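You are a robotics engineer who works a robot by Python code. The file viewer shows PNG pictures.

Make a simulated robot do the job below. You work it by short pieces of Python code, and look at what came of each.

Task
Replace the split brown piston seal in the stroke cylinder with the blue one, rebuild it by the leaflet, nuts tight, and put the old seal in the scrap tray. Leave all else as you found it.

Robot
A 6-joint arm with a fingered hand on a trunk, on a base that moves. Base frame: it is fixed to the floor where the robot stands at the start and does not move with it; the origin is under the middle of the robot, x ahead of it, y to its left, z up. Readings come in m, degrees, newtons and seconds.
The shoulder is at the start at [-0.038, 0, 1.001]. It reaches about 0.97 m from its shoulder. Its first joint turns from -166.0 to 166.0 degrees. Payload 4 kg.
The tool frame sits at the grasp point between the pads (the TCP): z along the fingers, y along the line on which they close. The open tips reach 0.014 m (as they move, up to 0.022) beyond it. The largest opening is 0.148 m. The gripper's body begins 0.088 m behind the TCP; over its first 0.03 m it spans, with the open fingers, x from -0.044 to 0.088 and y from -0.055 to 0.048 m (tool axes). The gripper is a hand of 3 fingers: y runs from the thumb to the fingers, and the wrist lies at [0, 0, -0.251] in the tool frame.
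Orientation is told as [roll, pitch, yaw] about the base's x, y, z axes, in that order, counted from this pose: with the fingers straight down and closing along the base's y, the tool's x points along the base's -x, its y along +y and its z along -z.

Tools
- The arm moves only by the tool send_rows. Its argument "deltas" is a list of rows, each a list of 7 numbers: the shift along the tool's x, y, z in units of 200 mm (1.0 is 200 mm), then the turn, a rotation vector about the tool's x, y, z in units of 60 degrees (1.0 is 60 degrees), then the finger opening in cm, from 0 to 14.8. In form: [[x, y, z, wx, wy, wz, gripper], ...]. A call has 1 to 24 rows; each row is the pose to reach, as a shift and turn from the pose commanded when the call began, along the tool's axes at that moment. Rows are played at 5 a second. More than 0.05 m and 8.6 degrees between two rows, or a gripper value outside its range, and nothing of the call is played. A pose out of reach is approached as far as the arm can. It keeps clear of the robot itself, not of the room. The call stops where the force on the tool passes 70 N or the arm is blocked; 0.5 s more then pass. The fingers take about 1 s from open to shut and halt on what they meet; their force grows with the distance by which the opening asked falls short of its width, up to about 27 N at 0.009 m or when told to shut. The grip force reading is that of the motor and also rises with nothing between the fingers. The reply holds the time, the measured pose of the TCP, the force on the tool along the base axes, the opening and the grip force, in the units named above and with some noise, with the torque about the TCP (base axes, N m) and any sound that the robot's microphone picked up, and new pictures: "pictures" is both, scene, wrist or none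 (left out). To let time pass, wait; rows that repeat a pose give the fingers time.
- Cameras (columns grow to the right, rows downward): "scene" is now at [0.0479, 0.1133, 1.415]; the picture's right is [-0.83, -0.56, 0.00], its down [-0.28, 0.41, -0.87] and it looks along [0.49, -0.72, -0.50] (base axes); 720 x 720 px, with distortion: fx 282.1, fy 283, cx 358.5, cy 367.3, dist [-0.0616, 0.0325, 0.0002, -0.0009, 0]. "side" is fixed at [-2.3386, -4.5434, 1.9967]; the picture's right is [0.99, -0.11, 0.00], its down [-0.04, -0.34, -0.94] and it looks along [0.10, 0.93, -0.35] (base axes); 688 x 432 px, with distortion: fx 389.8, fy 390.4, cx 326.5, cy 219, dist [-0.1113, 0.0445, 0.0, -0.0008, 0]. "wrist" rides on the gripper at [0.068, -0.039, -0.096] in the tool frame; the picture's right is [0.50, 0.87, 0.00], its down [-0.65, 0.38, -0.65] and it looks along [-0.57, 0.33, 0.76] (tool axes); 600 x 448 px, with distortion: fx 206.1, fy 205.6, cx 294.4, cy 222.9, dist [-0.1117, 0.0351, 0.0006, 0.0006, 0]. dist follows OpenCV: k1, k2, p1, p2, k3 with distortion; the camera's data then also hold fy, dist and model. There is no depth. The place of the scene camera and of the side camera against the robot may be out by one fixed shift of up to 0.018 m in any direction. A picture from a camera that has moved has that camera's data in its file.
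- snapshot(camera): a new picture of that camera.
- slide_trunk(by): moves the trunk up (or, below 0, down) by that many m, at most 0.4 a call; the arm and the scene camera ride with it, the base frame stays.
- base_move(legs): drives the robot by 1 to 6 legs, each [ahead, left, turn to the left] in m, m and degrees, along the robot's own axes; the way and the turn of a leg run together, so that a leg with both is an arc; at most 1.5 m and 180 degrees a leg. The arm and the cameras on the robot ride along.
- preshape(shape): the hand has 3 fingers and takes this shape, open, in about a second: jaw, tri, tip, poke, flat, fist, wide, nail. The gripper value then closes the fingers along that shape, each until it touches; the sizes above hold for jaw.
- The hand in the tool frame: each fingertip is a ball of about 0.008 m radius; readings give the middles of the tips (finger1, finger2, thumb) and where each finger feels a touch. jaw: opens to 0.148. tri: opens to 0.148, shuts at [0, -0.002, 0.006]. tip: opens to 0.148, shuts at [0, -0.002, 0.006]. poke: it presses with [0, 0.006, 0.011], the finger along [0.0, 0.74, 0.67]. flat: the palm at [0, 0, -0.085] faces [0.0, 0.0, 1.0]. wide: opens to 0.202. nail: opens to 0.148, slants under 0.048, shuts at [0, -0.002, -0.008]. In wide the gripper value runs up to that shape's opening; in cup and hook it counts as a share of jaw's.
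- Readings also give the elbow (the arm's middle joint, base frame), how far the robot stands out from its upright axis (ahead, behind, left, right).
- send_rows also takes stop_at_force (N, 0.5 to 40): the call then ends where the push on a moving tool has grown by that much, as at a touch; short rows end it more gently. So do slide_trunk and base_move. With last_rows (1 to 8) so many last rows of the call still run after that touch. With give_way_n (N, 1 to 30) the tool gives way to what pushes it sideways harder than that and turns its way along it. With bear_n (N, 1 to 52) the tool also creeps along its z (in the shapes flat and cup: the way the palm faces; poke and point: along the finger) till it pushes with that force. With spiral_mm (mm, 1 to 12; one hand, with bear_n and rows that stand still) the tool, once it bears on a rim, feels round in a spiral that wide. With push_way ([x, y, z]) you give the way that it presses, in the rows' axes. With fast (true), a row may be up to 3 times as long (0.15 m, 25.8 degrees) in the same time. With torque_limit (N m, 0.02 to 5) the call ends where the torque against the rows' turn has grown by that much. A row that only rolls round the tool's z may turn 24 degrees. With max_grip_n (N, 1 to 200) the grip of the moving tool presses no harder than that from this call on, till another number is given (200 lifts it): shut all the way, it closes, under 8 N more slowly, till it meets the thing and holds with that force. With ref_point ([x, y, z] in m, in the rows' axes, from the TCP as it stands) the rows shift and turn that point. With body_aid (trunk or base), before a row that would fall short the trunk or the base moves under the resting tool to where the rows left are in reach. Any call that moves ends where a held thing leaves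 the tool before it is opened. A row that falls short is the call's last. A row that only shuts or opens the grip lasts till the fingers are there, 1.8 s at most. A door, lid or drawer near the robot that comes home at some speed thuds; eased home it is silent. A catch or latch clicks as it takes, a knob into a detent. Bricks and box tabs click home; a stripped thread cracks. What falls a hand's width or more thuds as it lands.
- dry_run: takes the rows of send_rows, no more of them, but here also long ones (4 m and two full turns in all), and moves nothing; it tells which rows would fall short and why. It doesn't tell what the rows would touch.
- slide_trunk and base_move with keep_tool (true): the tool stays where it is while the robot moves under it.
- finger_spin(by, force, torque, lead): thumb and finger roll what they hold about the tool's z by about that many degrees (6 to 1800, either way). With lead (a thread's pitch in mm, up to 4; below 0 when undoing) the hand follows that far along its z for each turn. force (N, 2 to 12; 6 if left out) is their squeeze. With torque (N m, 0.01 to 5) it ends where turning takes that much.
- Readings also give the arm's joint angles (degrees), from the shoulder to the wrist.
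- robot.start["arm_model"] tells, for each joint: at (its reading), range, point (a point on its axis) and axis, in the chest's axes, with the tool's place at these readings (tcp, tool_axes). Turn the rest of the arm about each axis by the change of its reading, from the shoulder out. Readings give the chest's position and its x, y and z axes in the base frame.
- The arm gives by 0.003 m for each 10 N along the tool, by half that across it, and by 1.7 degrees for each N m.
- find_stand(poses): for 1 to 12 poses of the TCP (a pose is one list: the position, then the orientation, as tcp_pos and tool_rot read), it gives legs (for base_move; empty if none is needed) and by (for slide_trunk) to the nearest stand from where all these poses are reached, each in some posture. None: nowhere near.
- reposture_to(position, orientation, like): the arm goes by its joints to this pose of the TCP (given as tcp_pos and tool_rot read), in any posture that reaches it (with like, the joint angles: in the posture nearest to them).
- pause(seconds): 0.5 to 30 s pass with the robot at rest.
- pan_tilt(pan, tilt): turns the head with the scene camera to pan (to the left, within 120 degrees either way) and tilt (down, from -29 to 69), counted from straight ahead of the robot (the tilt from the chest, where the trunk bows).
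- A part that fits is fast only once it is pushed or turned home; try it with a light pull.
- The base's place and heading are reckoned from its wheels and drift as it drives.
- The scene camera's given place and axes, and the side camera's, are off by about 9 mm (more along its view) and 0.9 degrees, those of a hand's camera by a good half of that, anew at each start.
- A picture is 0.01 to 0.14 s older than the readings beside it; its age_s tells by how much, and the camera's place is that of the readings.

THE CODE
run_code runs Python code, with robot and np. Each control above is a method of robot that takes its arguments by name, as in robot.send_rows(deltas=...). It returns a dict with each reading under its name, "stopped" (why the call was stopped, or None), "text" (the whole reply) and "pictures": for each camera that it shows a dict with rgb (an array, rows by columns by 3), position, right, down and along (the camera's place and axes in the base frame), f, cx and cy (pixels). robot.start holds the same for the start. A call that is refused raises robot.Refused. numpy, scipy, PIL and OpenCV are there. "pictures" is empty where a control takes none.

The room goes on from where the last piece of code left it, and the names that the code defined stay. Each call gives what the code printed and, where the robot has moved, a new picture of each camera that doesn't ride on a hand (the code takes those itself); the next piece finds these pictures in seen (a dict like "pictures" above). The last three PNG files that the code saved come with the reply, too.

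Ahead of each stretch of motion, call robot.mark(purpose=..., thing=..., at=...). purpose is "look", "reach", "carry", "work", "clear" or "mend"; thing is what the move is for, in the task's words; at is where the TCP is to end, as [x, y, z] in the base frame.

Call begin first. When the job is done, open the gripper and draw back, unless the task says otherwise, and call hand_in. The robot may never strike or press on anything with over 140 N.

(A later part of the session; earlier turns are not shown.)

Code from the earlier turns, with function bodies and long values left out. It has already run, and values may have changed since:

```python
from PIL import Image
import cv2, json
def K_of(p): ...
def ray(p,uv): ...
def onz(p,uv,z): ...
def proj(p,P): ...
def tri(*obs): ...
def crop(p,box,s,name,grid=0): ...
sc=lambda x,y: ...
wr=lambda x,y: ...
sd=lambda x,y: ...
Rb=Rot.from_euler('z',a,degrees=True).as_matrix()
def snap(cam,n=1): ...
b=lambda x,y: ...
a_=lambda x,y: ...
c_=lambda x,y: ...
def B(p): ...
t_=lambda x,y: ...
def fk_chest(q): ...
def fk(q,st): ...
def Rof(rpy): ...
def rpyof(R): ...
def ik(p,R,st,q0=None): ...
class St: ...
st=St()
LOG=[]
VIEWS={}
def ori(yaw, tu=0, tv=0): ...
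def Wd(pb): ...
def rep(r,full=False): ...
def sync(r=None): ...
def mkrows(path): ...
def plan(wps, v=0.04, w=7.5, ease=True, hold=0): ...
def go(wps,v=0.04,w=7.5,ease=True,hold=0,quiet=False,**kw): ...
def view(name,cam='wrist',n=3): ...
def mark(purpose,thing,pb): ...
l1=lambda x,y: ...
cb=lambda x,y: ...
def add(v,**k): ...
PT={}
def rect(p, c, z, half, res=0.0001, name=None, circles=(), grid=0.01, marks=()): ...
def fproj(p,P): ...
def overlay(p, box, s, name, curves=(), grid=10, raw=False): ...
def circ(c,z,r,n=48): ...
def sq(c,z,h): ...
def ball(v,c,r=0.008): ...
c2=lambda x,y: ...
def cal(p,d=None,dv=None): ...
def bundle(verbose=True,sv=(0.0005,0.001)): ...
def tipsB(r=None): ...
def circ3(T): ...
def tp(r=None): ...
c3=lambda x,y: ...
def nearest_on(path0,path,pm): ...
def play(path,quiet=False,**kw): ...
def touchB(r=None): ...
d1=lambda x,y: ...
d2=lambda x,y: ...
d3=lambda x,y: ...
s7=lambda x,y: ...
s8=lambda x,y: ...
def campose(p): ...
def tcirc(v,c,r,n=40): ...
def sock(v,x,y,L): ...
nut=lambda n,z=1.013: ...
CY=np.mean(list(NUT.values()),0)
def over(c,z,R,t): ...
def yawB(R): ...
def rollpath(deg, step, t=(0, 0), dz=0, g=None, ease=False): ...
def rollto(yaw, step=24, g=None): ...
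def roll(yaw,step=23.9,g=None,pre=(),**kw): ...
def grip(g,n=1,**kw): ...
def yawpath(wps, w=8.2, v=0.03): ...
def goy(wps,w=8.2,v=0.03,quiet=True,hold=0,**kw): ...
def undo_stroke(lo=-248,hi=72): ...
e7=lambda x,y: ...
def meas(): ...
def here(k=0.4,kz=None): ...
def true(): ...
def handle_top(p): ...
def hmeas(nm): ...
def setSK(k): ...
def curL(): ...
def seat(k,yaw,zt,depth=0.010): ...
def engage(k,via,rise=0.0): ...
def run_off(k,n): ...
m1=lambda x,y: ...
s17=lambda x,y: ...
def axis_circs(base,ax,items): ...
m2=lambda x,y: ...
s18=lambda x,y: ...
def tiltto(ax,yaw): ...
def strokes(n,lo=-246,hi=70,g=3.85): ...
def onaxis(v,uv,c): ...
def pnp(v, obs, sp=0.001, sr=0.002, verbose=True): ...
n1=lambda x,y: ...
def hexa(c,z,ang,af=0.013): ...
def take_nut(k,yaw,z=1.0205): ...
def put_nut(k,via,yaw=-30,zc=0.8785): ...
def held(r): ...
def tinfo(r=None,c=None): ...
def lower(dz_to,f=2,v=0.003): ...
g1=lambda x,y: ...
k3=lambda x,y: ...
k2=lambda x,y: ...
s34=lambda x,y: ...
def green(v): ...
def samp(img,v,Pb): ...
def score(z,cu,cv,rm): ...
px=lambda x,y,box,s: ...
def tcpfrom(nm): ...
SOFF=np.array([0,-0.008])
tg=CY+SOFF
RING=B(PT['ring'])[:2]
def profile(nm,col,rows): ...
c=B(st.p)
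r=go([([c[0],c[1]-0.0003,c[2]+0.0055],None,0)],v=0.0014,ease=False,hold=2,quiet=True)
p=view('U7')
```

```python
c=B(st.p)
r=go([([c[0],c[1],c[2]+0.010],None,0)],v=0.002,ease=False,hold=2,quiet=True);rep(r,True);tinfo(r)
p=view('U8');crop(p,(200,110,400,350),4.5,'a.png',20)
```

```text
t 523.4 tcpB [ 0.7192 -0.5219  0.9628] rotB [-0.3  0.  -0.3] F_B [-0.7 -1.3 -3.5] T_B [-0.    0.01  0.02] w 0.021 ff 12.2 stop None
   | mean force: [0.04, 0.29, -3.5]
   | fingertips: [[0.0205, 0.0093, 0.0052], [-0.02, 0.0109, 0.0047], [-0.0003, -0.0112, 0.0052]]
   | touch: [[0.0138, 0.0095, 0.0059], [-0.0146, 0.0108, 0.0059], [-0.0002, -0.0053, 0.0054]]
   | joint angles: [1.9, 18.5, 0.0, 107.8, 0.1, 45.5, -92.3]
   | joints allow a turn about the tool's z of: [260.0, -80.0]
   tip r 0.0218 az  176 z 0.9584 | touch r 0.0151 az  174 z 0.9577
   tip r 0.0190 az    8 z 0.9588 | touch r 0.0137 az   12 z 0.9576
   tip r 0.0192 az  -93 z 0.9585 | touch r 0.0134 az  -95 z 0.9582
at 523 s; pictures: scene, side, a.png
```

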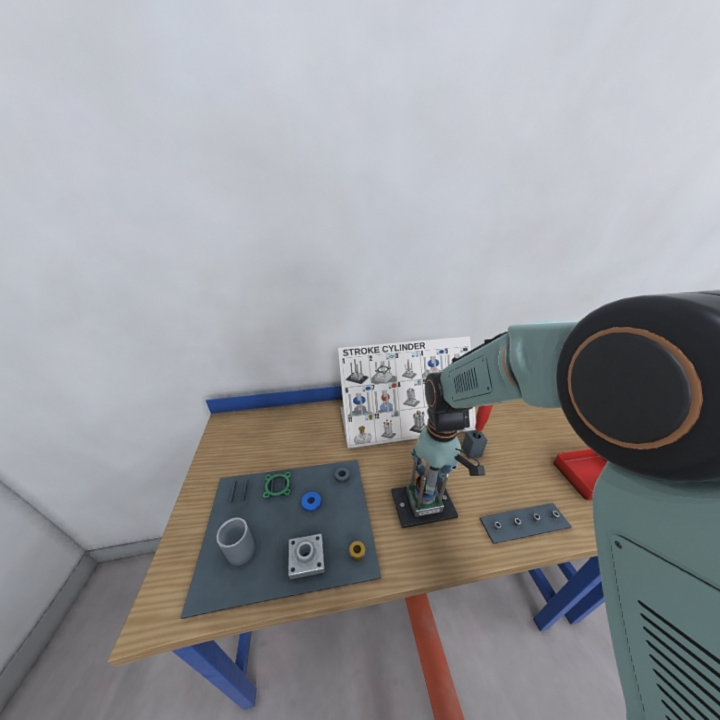

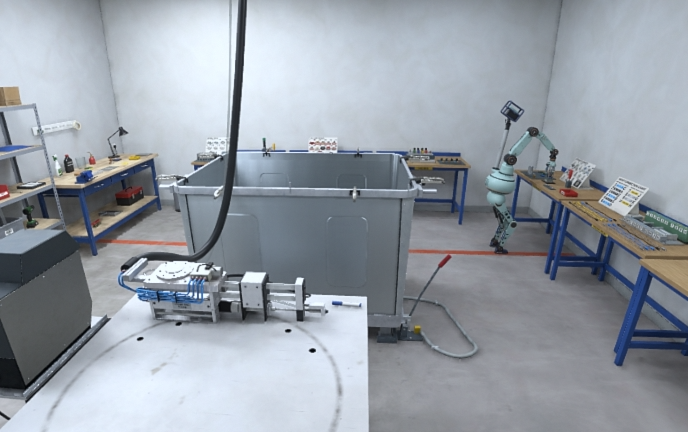

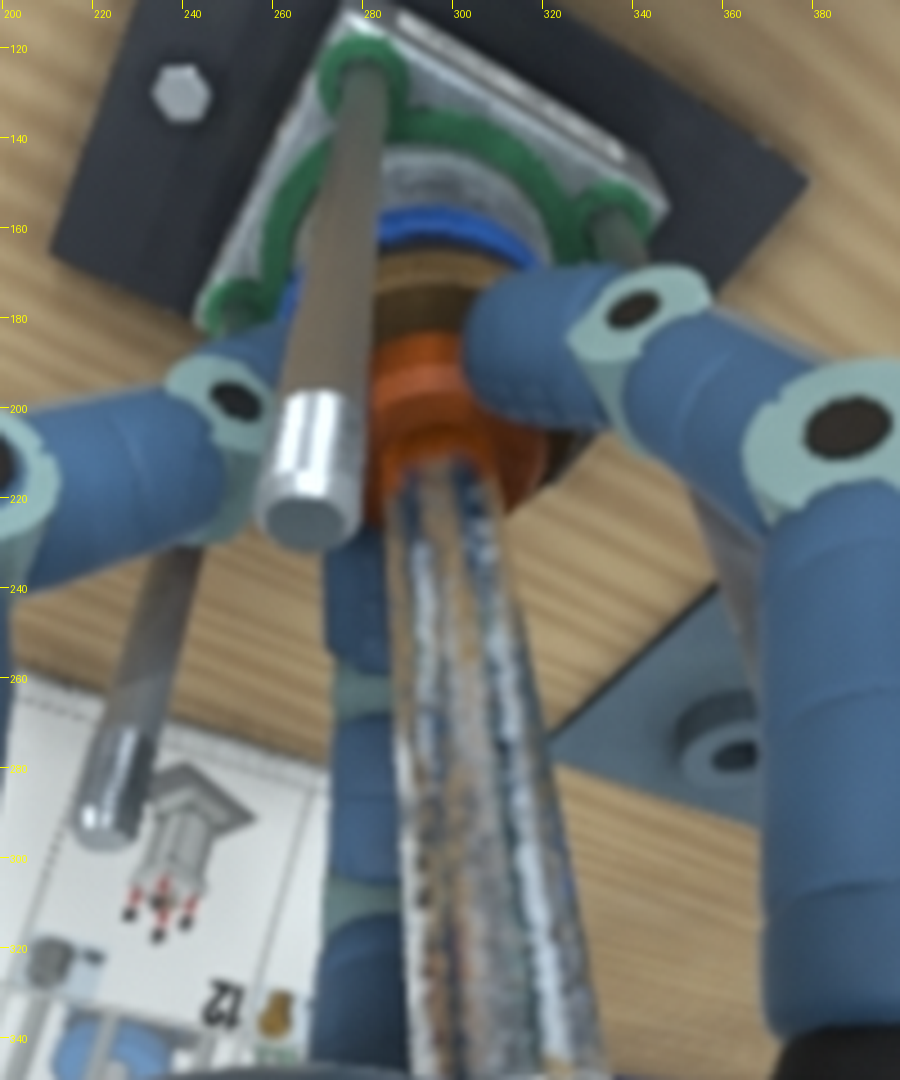

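```python
bx=(200,110)
pnp('U8',[('boltR',px(182,94,bx,4.5)),('plFL',px(810,180,bx,4.5)),('plBR',px(47,252,bx,4.5)),('matBR',px(548,739,bx,4.5)),('ring',px(735,757,bx,4.5))],sp=0.002,sr=0.003);print(tcpfrom('U8'))
def rodlines(p0,p1,rad,nm):
    o=B(cal(nm)['position']);ax=(p1-p0)/np.linalg.norm(p1-p0);d=p0-o;d-=ax*(d@ax);L=np.linalg.norm(d);d/=L;e=np.cross(ax,d);s=rad/L
    return [np.linspace(p0,p1,20)+rad*(sg*np.sqrt(1-s*s)*e-s*d) for sg in (1,-1)]
cv=rodlines(np.r_[CY,0.955],np.r_[CY,1.05],0.008,'U8')+[circ(CY,0.8985,0.031),circ(CY,0.8985,0.0255),circ(CY,0.935+0.012,0.0245),circ(CY,0.909+0.012,0.0245)]
overlay('U8',(245,120,355,350),5,'a.png',cv,10)
cv=rodlines(np.r_[CY,0.945],np.r_[CY,1.03],0.008,'U2')+[circ(CY,0.8985,0.031),circ(CY,0.8985,0.0255),circ(CY,0.935,0.0245),circ(CY,0.909,0.0245)]
overlay('U2',(245,120,355,350),5,'b.png',cv,10)
s=view('S42','scene',6);crop(s,(400,450,460,520),14,'c.png',10)
```

```text
U8 dv [ 0.1 -1.4  0.9] [-0.1   0.02  0.04] res [[-0.1, 0.2], [-0.1, -0.0], [0.3, -0.6], [-2.5, 3.0], [0.8, -0.2]]
(array([ 0.7213, -0.522 ,  0.9623]), array([-0.0775,  0.1794, -0.0243]))
at 523 s; pictures: a.png, b.png, c.png
```

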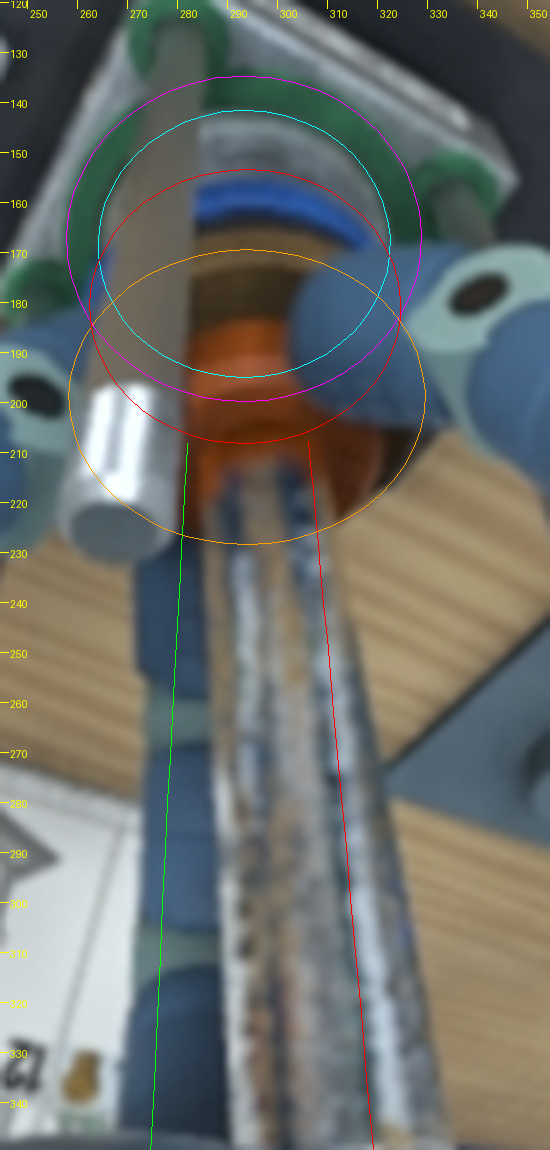

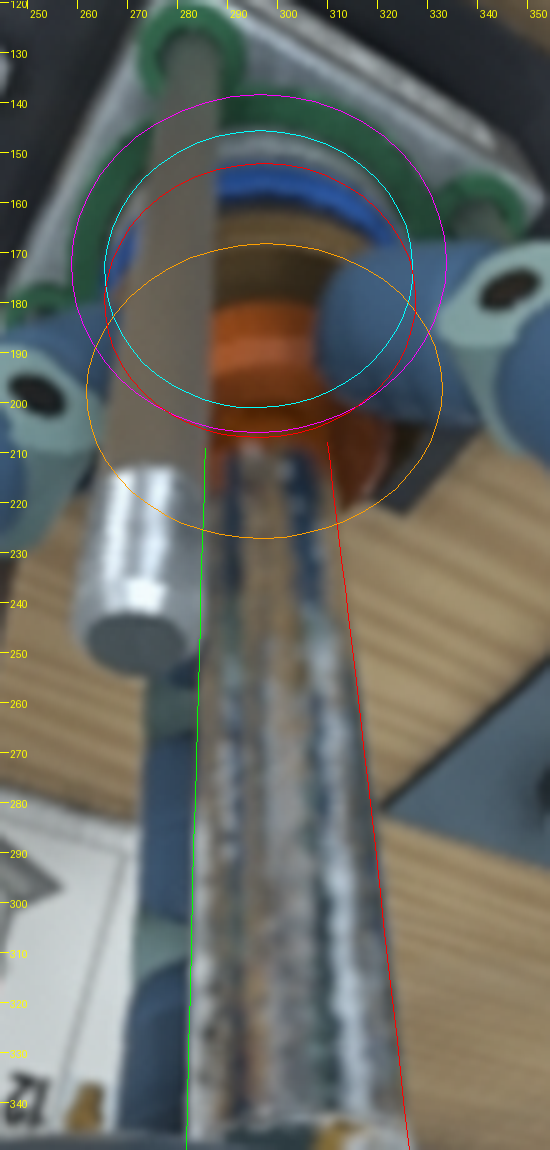

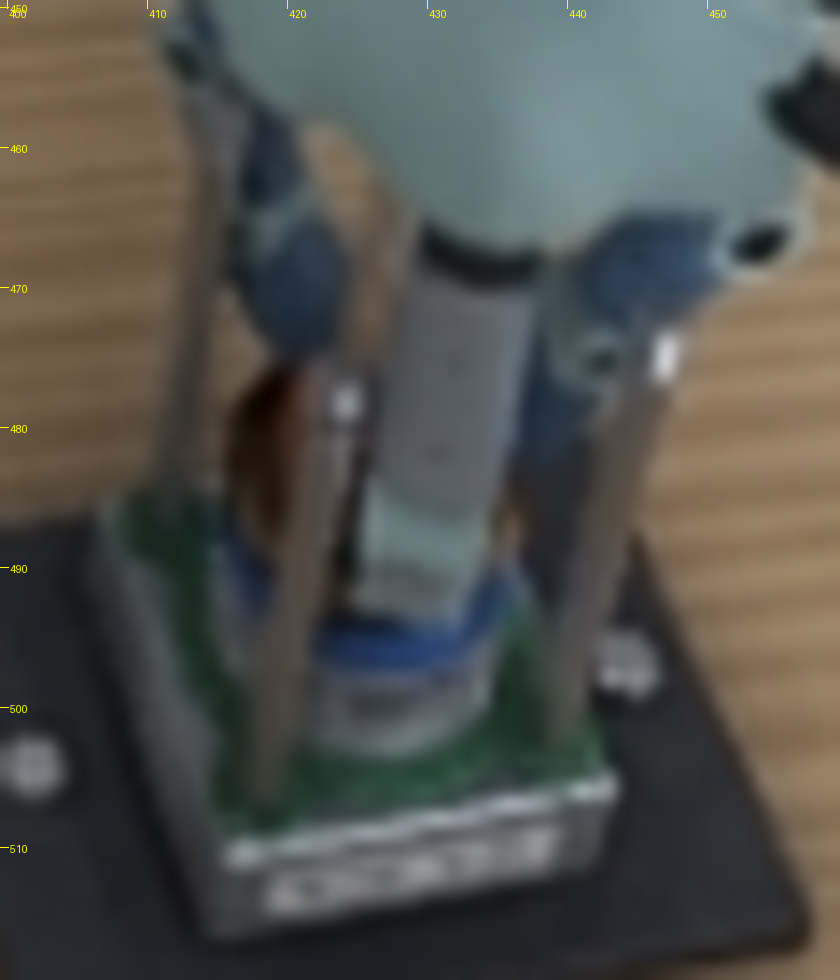

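```python
mark('mend','piston rod',[tg[0],tg[1]-0.002,0.955])
c=B(st.p)
r=go([([c[0]+0.0003,c[1]-0.002,c[2]-0.008],None,0)],v=0.0015,ease=False,hold=2,quiet=True);rep(r,True);tinfo(r)
p=view('U9')
cv=rodlines(np.r_[CY,0.955],np.r_[CY,1.05],0.008,'U9')+[circ(CY,0.8985,0.031),circ(CY,0.8985,0.0255),circ(CY,0.935,0.0245),circ(CY,0.909,0.0245)]
overlay('U9',(200,110,400,350),4.5,'a.png',cv,10)
```

```text
t 525.1 tcpB [ 0.7203 -0.5231  0.9533] rotB [-0.1  0.2 -0.1] F_B [-0.4  1.2 -3.6] T_B [-0.01  0.06 -0.02] w 0.0213 ff 11.9 stop None
   | mean force: [-0.12, 0.48, -3.79]
   | fingertips: [[0.0195, 0.0101, 0.0045], [-0.0201, 0.0103, 0.0051], [-0.0003, -0.0112, 0.0052]]
   | touch: [[0.0143, 0.0099, 0.0058], [-0.0158, 0.0101, 0.0061], [0.0002, -0.0059, 0.006]]
   | joint angles: [2.3, 19.5, 0.0, 108.0, 0.3, 44.3, -92.7]
   | joints allow a turn about the tool's z of: [260.0, -80.0]
   tip r 0.0196 az  177 z 0.9497 | touch r 0.0144 az  177 z 0.9483
   tip r 0.0200 az    3 z 0.9489 | touch r 0.0157 az    3 z 0.9479
   tip r 0.0204 az  -90 z 0.9489 | touch r 0.0152 az  -91 z 0.9481
at 525 s; pictures: scene, side, a.png
```

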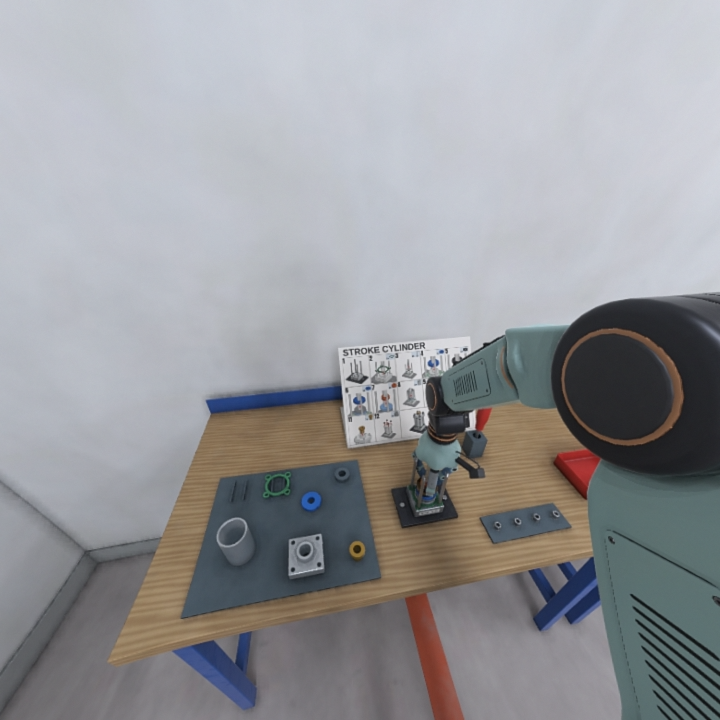

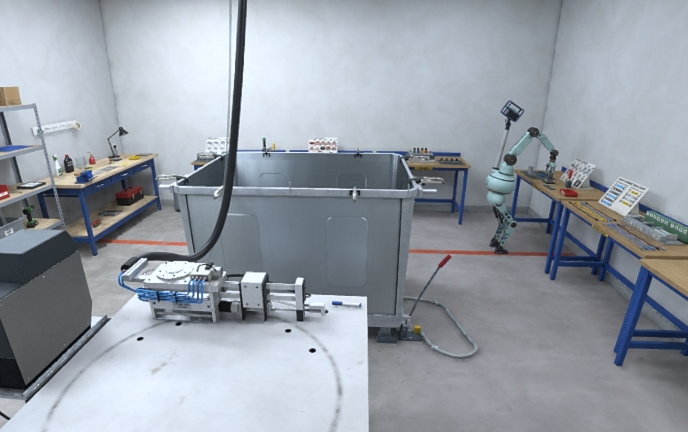

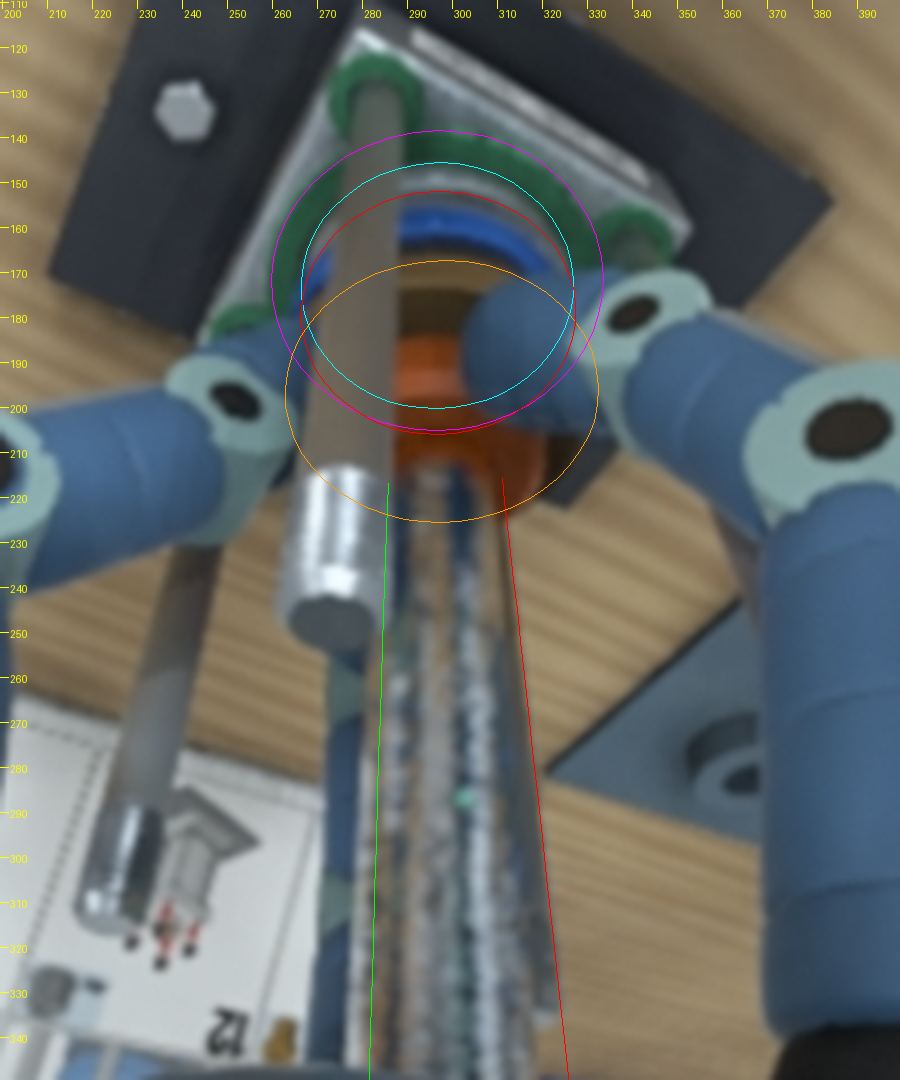

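```python
r=grip(0,4,max_grip_n=4);rep(r,True);tinfo(r)
p=view('U10')
overlay('U10',(200,110,400,350),4.5,'a.png',rodlines(np.r_[CY,0.955],np.r_[CY,1.05],0.008,'U10')+[circ(CY,0.935,0.0245),circ(CY,0.909,0.0245)],10)
ims=[Image.fromarray(VIEWS[n]['rgb']).crop((262,140,335,232)).resize((73*5,92*5),Image.LANCZOS) for n in ['U4','U5','U7','U8','U9','U10']]
I=Image.new('RGB',(73*5*3,92*5*2))
for i,m in enumerate(ims): I.paste(m,((i%3)*73*5,(i//3)*92*5))
I.save('b.png')
```

```text
t 526.4 tcpB [ 0.7212 -0.5242  0.9553] rotB [-0.1  0.1 -0.2] F_B [-0.4  0.2  0.8] T_B [-0.    0.02  0.02] w 0.0204 ff 4.1 stop None
   | mean force: [-0.05, 0.48, -2.49]
   | fingertips: [[0.0197, 0.0094, 0.0041], [-0.019, 0.01, 0.0036], [-0.0004, -0.0105, 0.0048]]
   | touch: [[0.0138, 0.01, 0.0096], [-0.0139, 0.0099, 0.0078], [0.0002, -0.0042, 0.0089]]
   | joint angles: [2.3, 19.3, 0.0, 108.0, 0.3, 44.5, -92.8]
   | joints allow a turn about the tool's z of: [260.0, -80.0]
   tip r 0.0189 az -178 z 0.9520 | touch r 0.0130 az -179 z 0.9465
   tip r 0.0198 az   -1 z 0.9524 | touch r 0.0147 az   -2 z 0.9483
   tip r 0.0208 az  -87 z 0.9513 | touch r 0.0145 az  -88 z 0.9472
at 526 s; pictures: scene, side, a.png, b.png
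```

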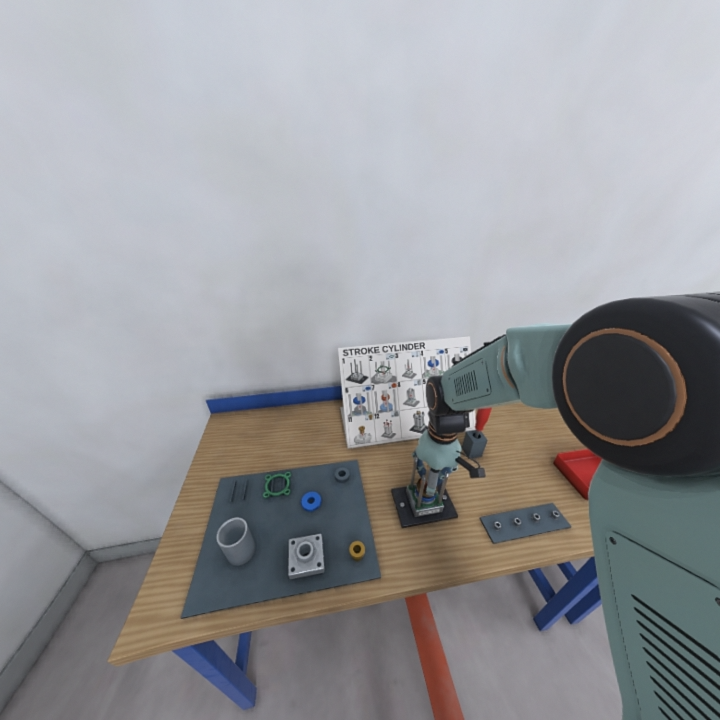

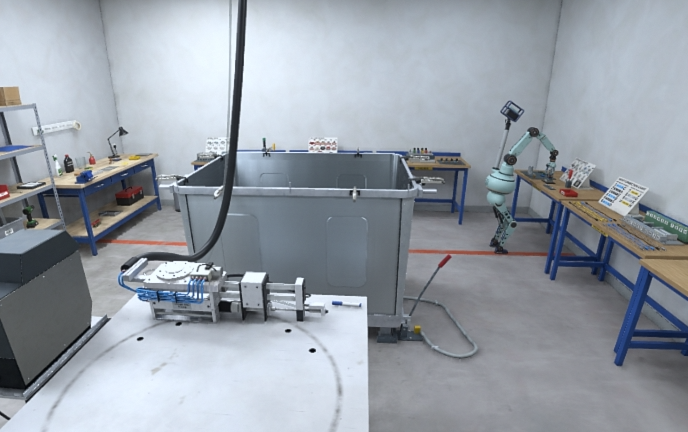

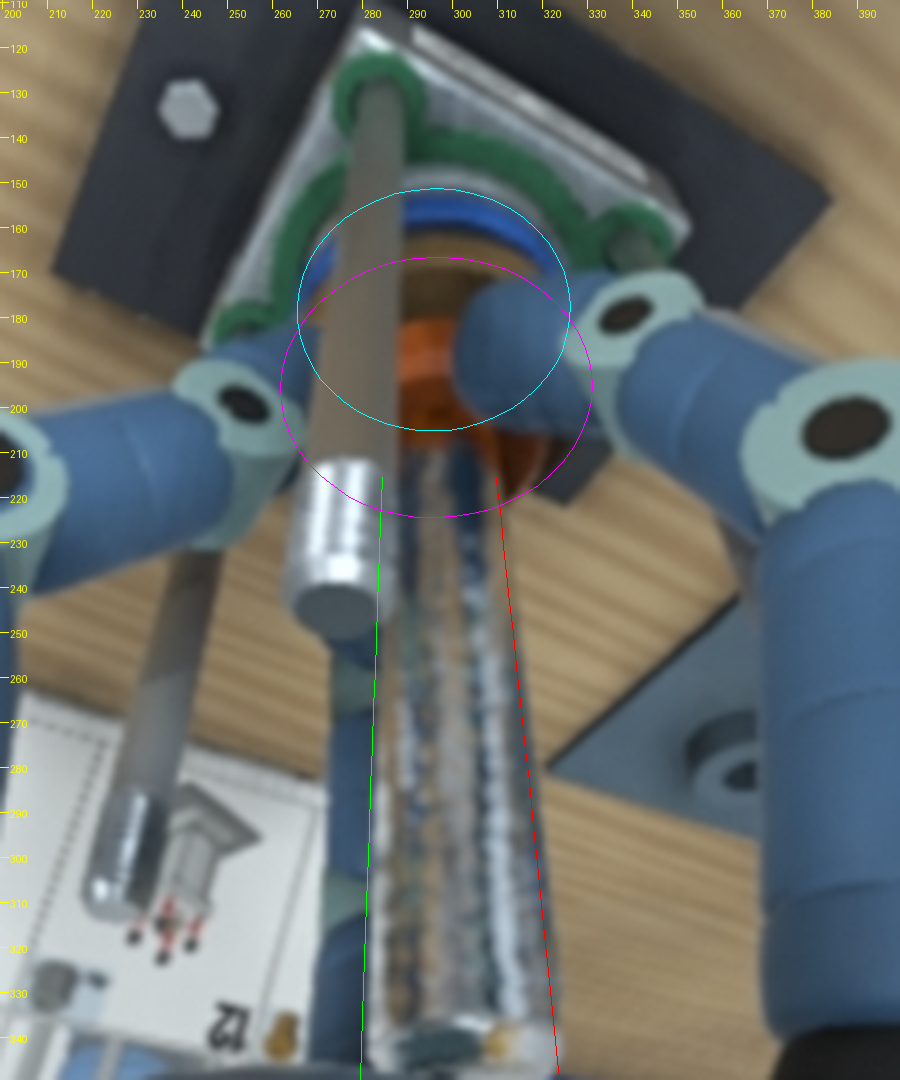

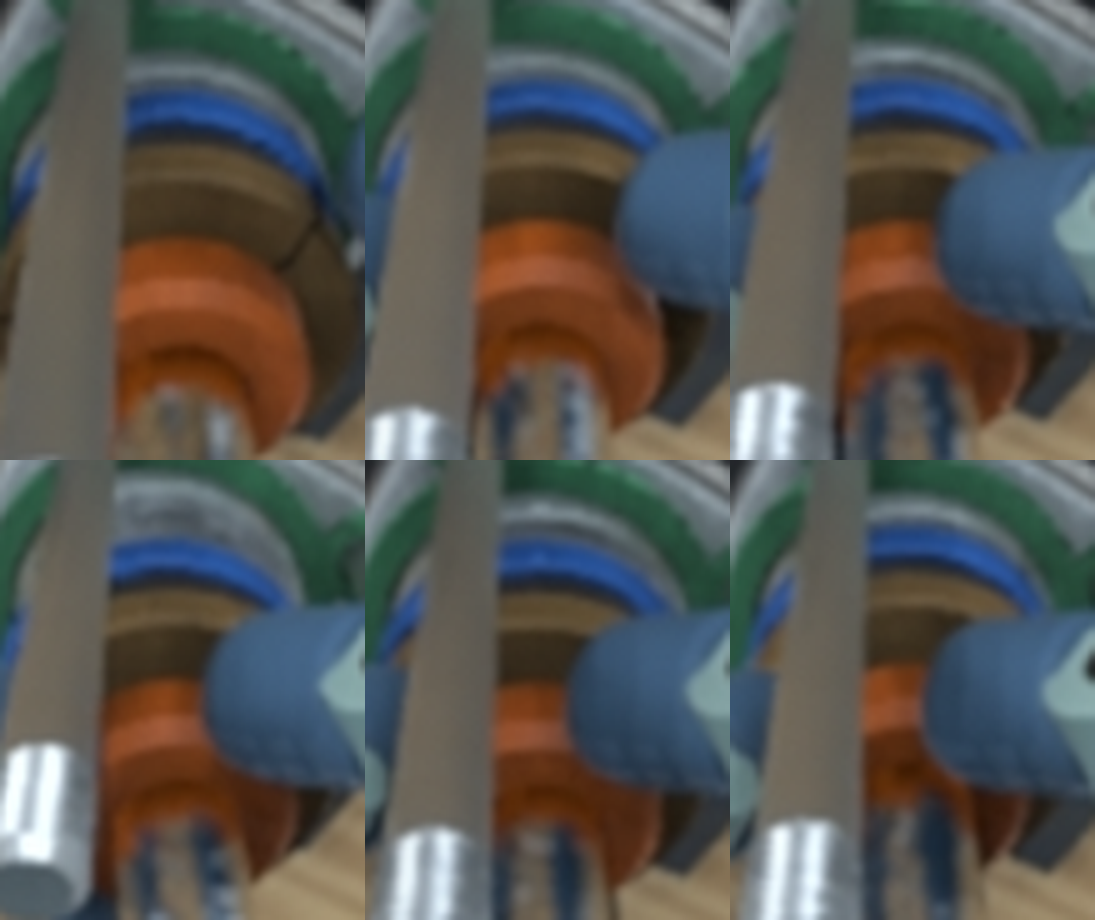

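```python
for nm in ['N6','B1','B2','B3','B4','B5','B6','B7','B8','B9','B10','B11','B12','K1','K2']:
    print(nm,VIEWS[nm]['state']['time_s'],end='; ')
print()
t0=VIEWS['B1']['state']['time_s']-1;t1=VIEWS['B11']['state']['time_s']
for r_ in LOG:
    if t0<=r_['time_s']<=t1:
        mf=[l for l in r_['text'].split('\n') if l.startswith('mean force') or 'sound' in l.lower() or 'click' in l.lower()]
        print(r_['time_s'],B(np.array(r_['tcp_pos'])).round(4),rpyof(Rb.T@Rof(r_['tool_rot'])).round(1),'F',B(np.array(r_['wrist_force'])).round(1),'w',r_['width'],'ff',r_['finger_force'],r_.get('shape'),mf,(r_['stopped'] or '')[:50])
```

```text
N6 381.1; B1 403.3; B2 407.4; B3 408.5; B4 412.4; B5 421.2; B6 422.4; B7 426.1; B8 428.9; B9 430.1; B10 435.9; B11 438.8; B12 442.3; K1 444.7; K2 448.9; 
403.3 [ 0.7189 -0.5139  1.0685] [  0.    0.  -15.2] F [-0.4  0.6  0.3] w 0.05 ff 0.0 tip [] 
404.6 [ 0.7224 -0.514   1.0274] [  0.2  -0.1 -15. ] F [0.3 0.6 0.6] w 0.0417 ff 0.0 tip [] 
407.4 [ 0.7218 -0.5142  1.0345] [  0.2  -0.1 -15. ] F [ 0.6  0.1 -0.7] w 0.0159 ff 12.1 tip [] stopped in row 4: the force on the tool changed by
409.2 [ 0.7204 -0.5141  1.0324] [  0.2  -0.2 -15. ] F [ 1.8 -2.1  2.7] w 0.0159 ff 6.1 tip [] 
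411.2 [ 0.7214 -0.5136  1.0256] [  0.2  -0.1 -15. ] F [0.6 1.2 2.2] w 0.0381 ff 0.0 tip [] 
421.2 [ 0.7206 -0.5145  1.0374] [  0.1  -0.1 -15.1] F [ 0.9 -0.1  9.2] w 0.0139 ff 5.1 tip [] 
422.4 [ 0.7216 -0.5122  1.0505] [  0.1   0.  -15.1] F [0.1 0.4 0.5] w 0.0001 ff 0.4 tip [] stopped in row 4: the held thing left the tool; th
427.5 [ 0.7213 -0.5118  1.0135] [0.3 0.1 0. ] F [-0.3  0.6 -0.2] w 0.0424 ff 0.1 nail [] 
430.1 [ 0.7188 -0.5119  1.0276] [ 0.3  0.1 -0.1] F [ 0.3  1.  -2.4] w 0.0265 ff 9.9 nail [] 
431.6 [ 0.7206 -0.5117  1.0148] [ 0.2  0.1 -0.1] F [-0.6  0.4 -2.9] w 0.0268 ff 10.0 nail [] stopped in row 4: the force on the tool changed by
433.2 [ 0.7193 -0.5119  1.0169] [ 0.2 -0.  -0.1] F [ 0.  -0.2 -0.6] w 0.0395 ff 0.1 nail [] 
435.9 [ 0.7195 -0.5126  1.03  ] [ 0.3  0.1 -0.1] F [ 1.3  0.  -1.2] w 0.0263 ff 5.2 nail [] 
438.8 [ 0.6272 -0.3297  0.9232] [  0.2   0.1 -20.1] F [-0.3 -0.3 -0.4] w 0.0257 ff 8.0 nail []
at 526 s; pictures: none, as the robot has not moved
```

```python
print({k:B(PT[k]).round(3) for k in ['leafBL','leafBR','leafTR']})
def leaf(nm,box=(0,0,1,1),res=0.0004):
    BL,BR,TR=PT['leafBL'],PT['leafBR'],PT['leafTR'];ex=BR-BL;ey=TR-BR
    W=int(np.linalg.norm(ex)*(box[2]-box[0])/res);H=int(np.linalg.norm(ey)*(box[3]-box[1])/res)
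    X,Y=np.meshgrid(np.linspace(box[0],box[2],W),np.linspace(1-box[1],1-box[3],H))
    P=BL+X[...,None]*ex+Y[...,None]*ey;q=cal(nm);uv=fproj(q,P.reshape(-1,3)).reshape(H,W,2).astype(np.float32)
    return cv2.remap(q['rgb'],uv[...,0],uv[...,1],cv2.INTER_CUBIC)
cen=PT['leafBL']+0.3*(PT['leafBR']-PT['leafBL'])+0.5*(PT['leafTR']-PT['leafBR'])
L=[]
for n,v in VIEWS.items():
    if v['cam']!='wrist': continue
    q=cal(n);d=cen-q['position']
    if d@q['along']<0.05: continue
    uv=fproj(q,cen[None])[0]
    if 20<uv[0]<580 and 10<uv[1]<335: L.append((round(float(np.linalg.norm(d)),3),n,uv.round(0).tolist()))
print(sorted(L))
Image.fromarray(leaf('L1')).save('a.png');Image.fromarray(leaf('R4')).save('b.png')
```

```text
{'leafBL': array([ 0.927, -0.353,  0.868]), 'leafBR': array([ 0.928, -0.772,  0.868]), 'leafTR': array([ 1.085, -0.777,  1.126])}
[(0.331, 'D13', [553.0, 247.0]), (0.335, 'D2', [547.0, 243.0]), (0.338, 'L1', [366.0, 190.0]), (0.347, 'N6', [161.0, 308.0]), (0.355, 'G1', [311.0, 310.0]), (0.355, 'N5', [169.0, 294.0]), (0.356, 'G2', [311.0, 309.0]), (0.367, 'C1', [322.0, 297.0]), (0.368, 'D12', [494.0, 205.0]), (0.372, 'D1', [474.0, 216.0]), (0.385, 'B9', [219.0, 329.0]), (0.385, 'D3', [481.0, 192.0]), (0.386, 'U1', [224.0, 332.0]), (0.387, 'B10', [219.0, 327.0]), (0.387, 'C7', [307.0, 295.0]), (0.388, 'B4', [267.0, 331.0]), (0.39, 'B3', [268.0, 329.0]), (0.391, 'B2', [267.0, 328.0]), (0.391, 'D9', [96.0, 147.0]), (0.392, 'B5', [266.0, 327.0]), (0.392, 'D10', [99.0, 148.0]), (0.392, 'H1', [98.0, 147.0]), (0.392, 'K1', [223.0, 316.0]), (0.393, 'H0', [98.0, 148.0]), (0.397, 'B6', [267.0, 320.0]), (0.397, 'B7', [267.0, 320.0]), (0.4, 'K3', [226.0, 306.0]), (0.404, 'N2', [402.0, 321.0]), (0.405, 'B1', [268.0, 311.0]), (0.416, 'D6', [520.0, 130.0]), (0.417, 'N1', [368.0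, 317.0]), (0.417, 'N4', [250.0, 329.0]), (0.419, 'C2', [251.0, 325.0]), (0.419, 'C2b', [251.0, 326.0]), (0.428, 'R4', [236.0, 278.0]), (0.442, 'D8', [75.0, 94.0]), (0.472, 'D11', [208.0, 236.0])]
at 526 s; pictures: a.png, b.png
```

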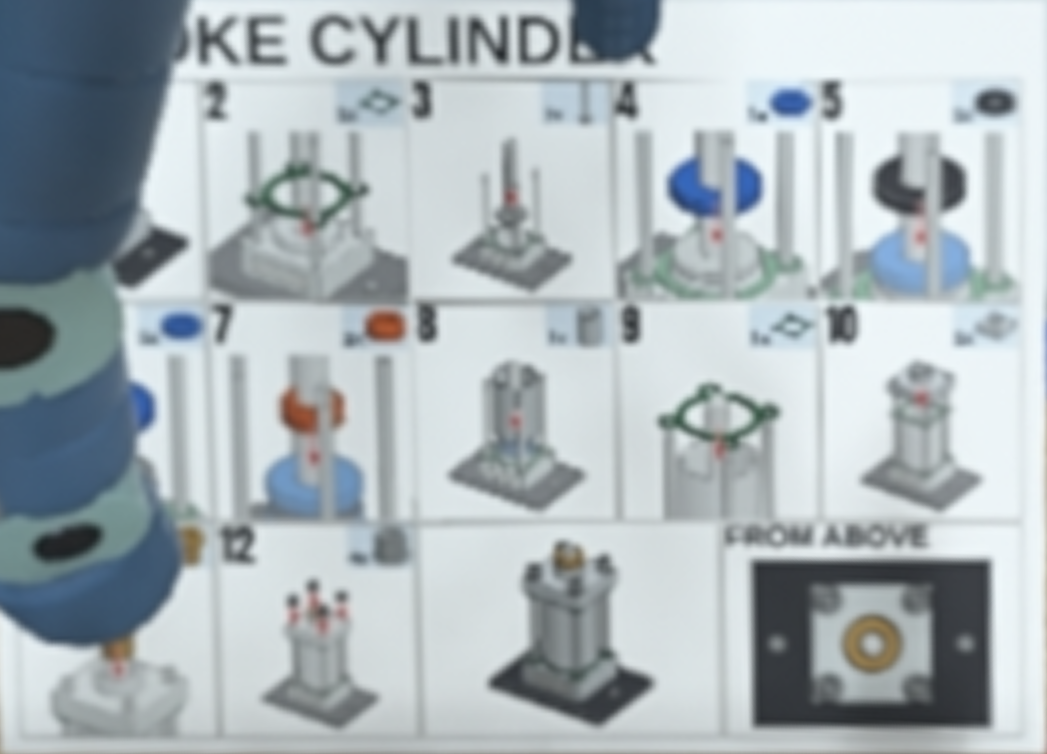

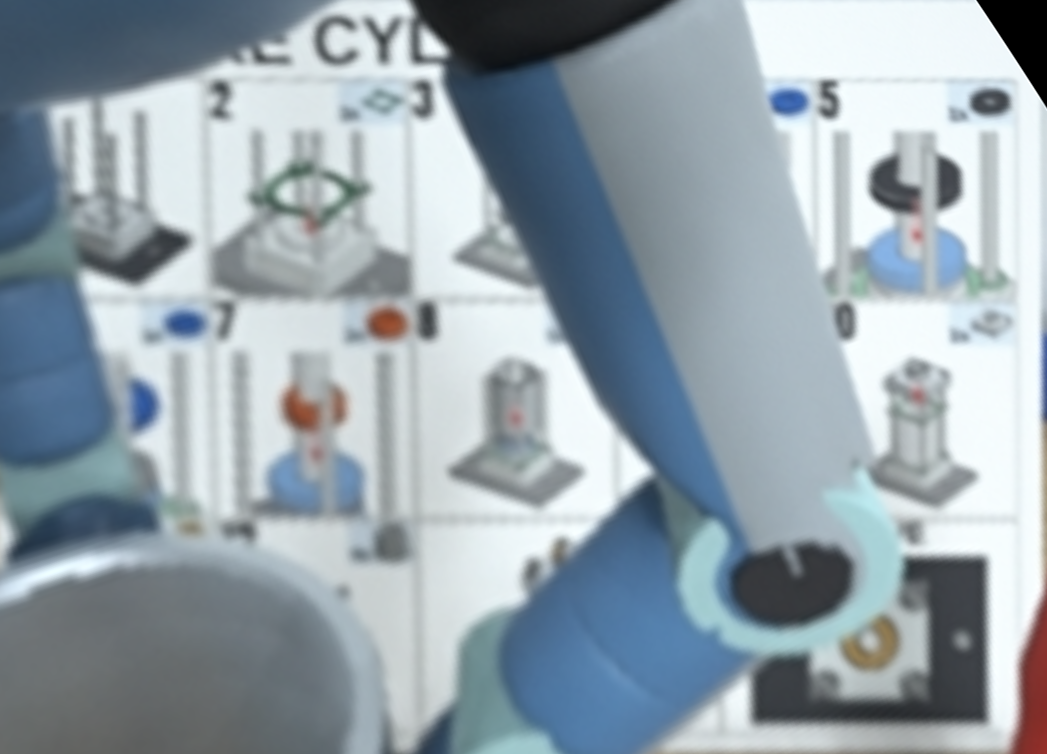

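```python
for nm in ['B2','B3','B4','B5','B6','B7','B8','B9','B10','K2','K3']:
    s_=VIEWS[nm]['state'];print(nm,s_['time_s'],B(np.array(s_['tcp_pos'])),'F',B(np.array(s_['wrist_force'])).round(1),'w',s_['width'],'ff',s_['finger_force'],[l for l in s_['text'].split('\n') if l.startswith('mean')])
    if s_.get('touch'): tinfo(s_)
ims=[Image.fromarray(VIEWS[n]['rgb']).crop((220,110,360,290)).resize((420,540),Image.LANCZOS) for n in ['B2','B5','B7','B8','B9','B10']]
I=Image.new('RGB',(420*3,540*2))
for i,m in enumerate(ims): I.paste(m,((i%3)*420,(i//3)*540))
I.save('a.png')
```

```text
B2 407.4 [ 0.7218 -0.5142  1.0345] F [ 0.6  0.1 -0.7] w 0.0159 ff 12.1 []
   tip r 0.0185 az  129 z 1.0286 | touch r 0.0169 az  128 z 1.0285
   tip r 0.0161 az    9 z 1.0294 | touch r 0.0143 az   12 z 1.0299
   tip r 0.0151 az -100 z 1.0291 | touch r 0.0127 az  -98 z 1.0290
B3 408.5 [ 0.7217 -0.5142  1.0344] F [0.2 0.  0.3] w 0.0169 ff 4.2 ['mean force: [0.31, -0.74, -0.62]']
   tip r 0.0184 az  133 z 1.0281 | touch r 0.0172 az  131 z 1.0276
   tip r 0.0170 az   12 z 1.0304 | touch r 0.0139 az   16 z 1.0296
   tip r 0.0159 az -102 z 1.0300 | touch r 0.0127 az -101 z 1.0291
B4 412.4 [ 0.7225 -0.5138  1.0303] F [ 0.8 -1.4  4.7] w 0.0199 ff 0.1 ['mean force: [0.16, -0.68, 5.5]']
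   tip r 0.0185 az  127 z 1.0233 | touch r 0.0149 az  129 z 1.0245
   tip r 0.0205 az   12 z 1.0238
   tip r 0.0196 az  -98 z 1.0237
B5 421.2 [ 0.7206 -0.5145  1.0374] F [ 0.9 -0.1  9.2] w 0.0139 ff 5.1 []
   tip r 0.0114 az  136 z 1.0339 | touch r 0.0084 az  130 z 1.0277
   tip r 0.0093 az   -2 z 1.0342 | touch r 0.0064 az   -6 z 1.0283
   tip r 0.0111 az -107 z 1.0353 | touch r 0.0104 az -105 z 1.0253
B6 422.4 [ 0.7216 -0.5122  1.0505] F [0.1 0.4 0.5] w 0.0001 ff 0.4 []
B7 426.1 [ 0.7214 -0.5122  1.0505] F [ 0.1 -0.5  1. ] w 0.04 ff 0.0 ['mean force: [-0.01, -0.06, -0.16]']
B8 428.9 [ 0.7214 -0.5116  1.0134] F [0.4 0.2 0.6] w 0.0276 ff 7.2 ['mean force: [0.31, 0.11, 0.3]']
   tip r 0.0214 az  143 z 1.0217 | touch r 0.0161 az  145 z 1.0180
   tip r 0.0220 az   32 z 1.0223 | touch r 0.0166 az   34 z 1.0175
   tip r 0.0210 az  -87 z 1.0219 | touch r 0.0160 az  -83 z 1.0186
B9 430.1 [ 0.7188 -0.5119  1.0276] F [ 0.3  1.  -2.4] w 0.0265 ff 9.9 []
   tip r 0.0233 az  149 z 1.0364 | touch r 0.0180 az  148 z 1.0311
   tip r 0.0196 az   35 z 1.0365 | touch r 0.0146 az   33 z 1.0314
   tip r 0.0214 az  -94 z 1.0361 | touch r 0.0160 az -102 z 1.0307
B10 435.9 [ 0.7195 -0.5126  1.03  ] F [ 1.3  0.  -1.2] w 0.0263 ff 5.2 []
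   tip r 0.0210 az  150 z 1.0396 | touch r 0.0150 az  157 z 1.0353
   tip r 0.0188 az   34 z 1.0390 | touch r 0.0159 az   23 z 1.0334
   tip r 0.0214 az  -93 z 1.0403 | touch r 0.0152 az  -88 z 1.0385
K2 448.9 [ 0.7209 -0.5125  1.0037] F [-0.5 -0.5  7.4] w 0.0638 ff 3.2 ['mean force: [-0.18, -0.15, 2.75]']
   tip r 0.0466 az  149 z 1.0013
   tip r 0.0455 az   29 z 1.0036
   tip r 0.0338 az  -89 z 1.0092 | touch r 0.0348 az  -90 z 0.9999
K3 451.8 [ 0.7199 -0.5128  1.0666] F [ 0.3  1.1 -3.1] w 0.0304 ff 15.9 []
   tip r 0.0221 az  151 z 1.0777 | touch r 0.0172 az  150 z 1.0764
   tip r 0.0214 az   35 z 1.0773 | touch r 0.0159 az   35 z 1.0730
   tip r 0.0219 az  -91 z 1.0764 | touch r 0.0157 az  -90 z 1.0746
at 526 s; pictures: a.png
```

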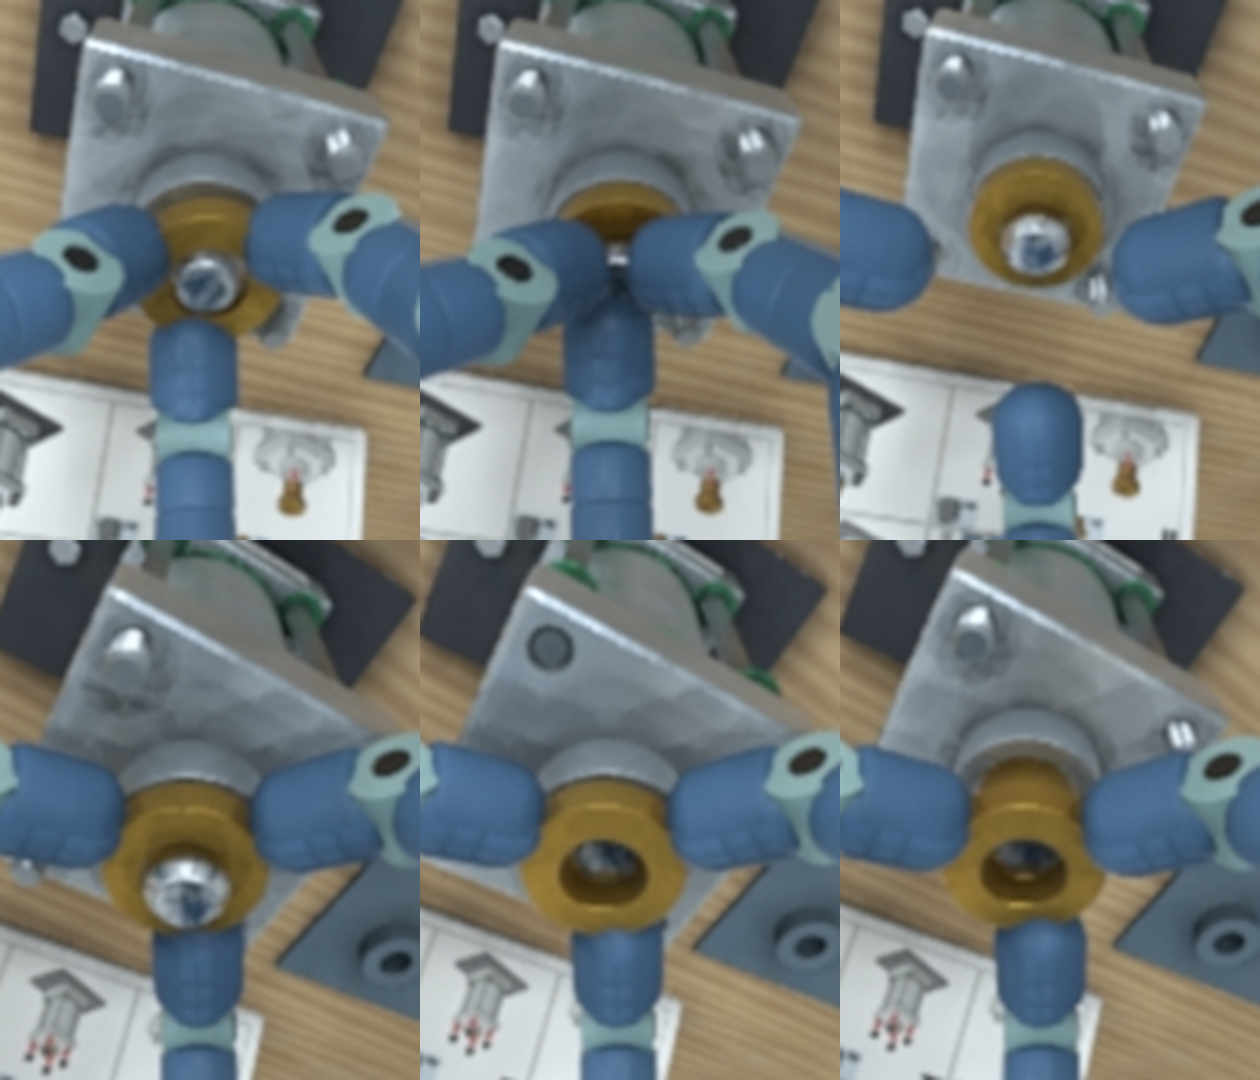

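```python
mark('mend','orange bumper',[*tg,0.9505])
r=grip(4.6,2,max_grip_n=2.5);P,R=true();print(B(np.array(r['tcp_pos'])))
rd=B(np.array(r['tcp_pos']));c=B(st.p)
here(0.7);print(B(st.p))
r=go([([tg[0],tg[1],0.9510],ori(0),4.6)],v=0.003,ease=False,hold=1,quiet=True);rep(r,True);tinfo(r);true()
for i in range(3):
    r=grip(0,2,max_grip_n=2.5)
    if r.get('touch') and sum(t is not None for t in r['touch'])==3 and r['finger_force']>2: break
rep(r,True);tinfo(r)
p=view('U11')
overlay('U11',(200,110,400,350),4.5,'a.png',rodlines(np.r_[CY,0.955],np.r_[CY,1.03],0.008,'U11')+[circ(CY,0.935,0.0245),circ(CY,0.909,0.0245)],10)
```

```text
meas [ 0.7217 -0.5246  0.9548] [-0.11  0.12 -0.08] cmd [ 0.7218 -0.5247  0.9543]
[ 0.7205 -0.5239  0.9536]
[ 0.7217 -0.5247  0.9547]
t 528.4 tcpB [ 0.7211 -0.522   0.9506] rotB [ 0.4 -0.5 -0.2] F_B [-0.4 -0.6 -0.8] T_B [-0.01  0.04  0.  ] w 0.0467 ff 0.1 stop None
   | fingertips: [[0.0267, 0.0149, 0.0058], [-0.0264, 0.0145, 0.0057], [0.0005, -0.0309, 0.0061]]
   | joint angles: [2.3, 19.5, 0.0, 108.6, 0.9, 43.2, -93.2]
   | joints allow a turn about the tool's z of: [260.0, -80.0]
   tip r 0.0268 az  165 z 0.9455
   tip r 0.0279 az   13 z 0.9460
   tip r 0.0389 az  -90 z 0.9451
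   meas [ 0.7222 -0.5226  0.9519] [ 0.31 -0.46 -0.13] cmd [ 0.7215 -0.5224  0.951 ]
t 530.2 tcpB [ 0.7208 -0.5224  0.9493] rotB [ 0.4 -0.4 -0.2] F_B [-0.1 -0.6  0. ] T_B [ 0.   -0.02 -0.02] w 0.0237 ff 2.8 stop None
   | mean force: [0.01, -0.15, 0.43]
   | fingertips: [[0.0212, 0.0113, 0.0045], [-0.021, 0.0125, 0.0039], [-0.0003, -0.0134, 0.0057]]
   | touch: [[0.0154, 0.011, 0.0055], [-0.0148, 0.012, 0.0063], [-0.0001, -0.0069, 0.0068]]
   | joint angles: [2.3, 19.5, 0.0, 108.7, 0.9, 43.1, -93.2]
   | joints allow a turn about the tool's z of: [260.0, -80.0]
   tip r 0.0210 az  172 z 0.9455 | touch r 0.0153 az  170 z 0.9446
   tip r 0.0218 az   11 z 0.9464 | touch r 0.0157 az   13 z 0.9440
   tip r 0.0218 az  -88 z 0.9443 | touch r 0.0153 az  -88 z 0.9433
at 530 s; pictures: scene, side, a.png
```

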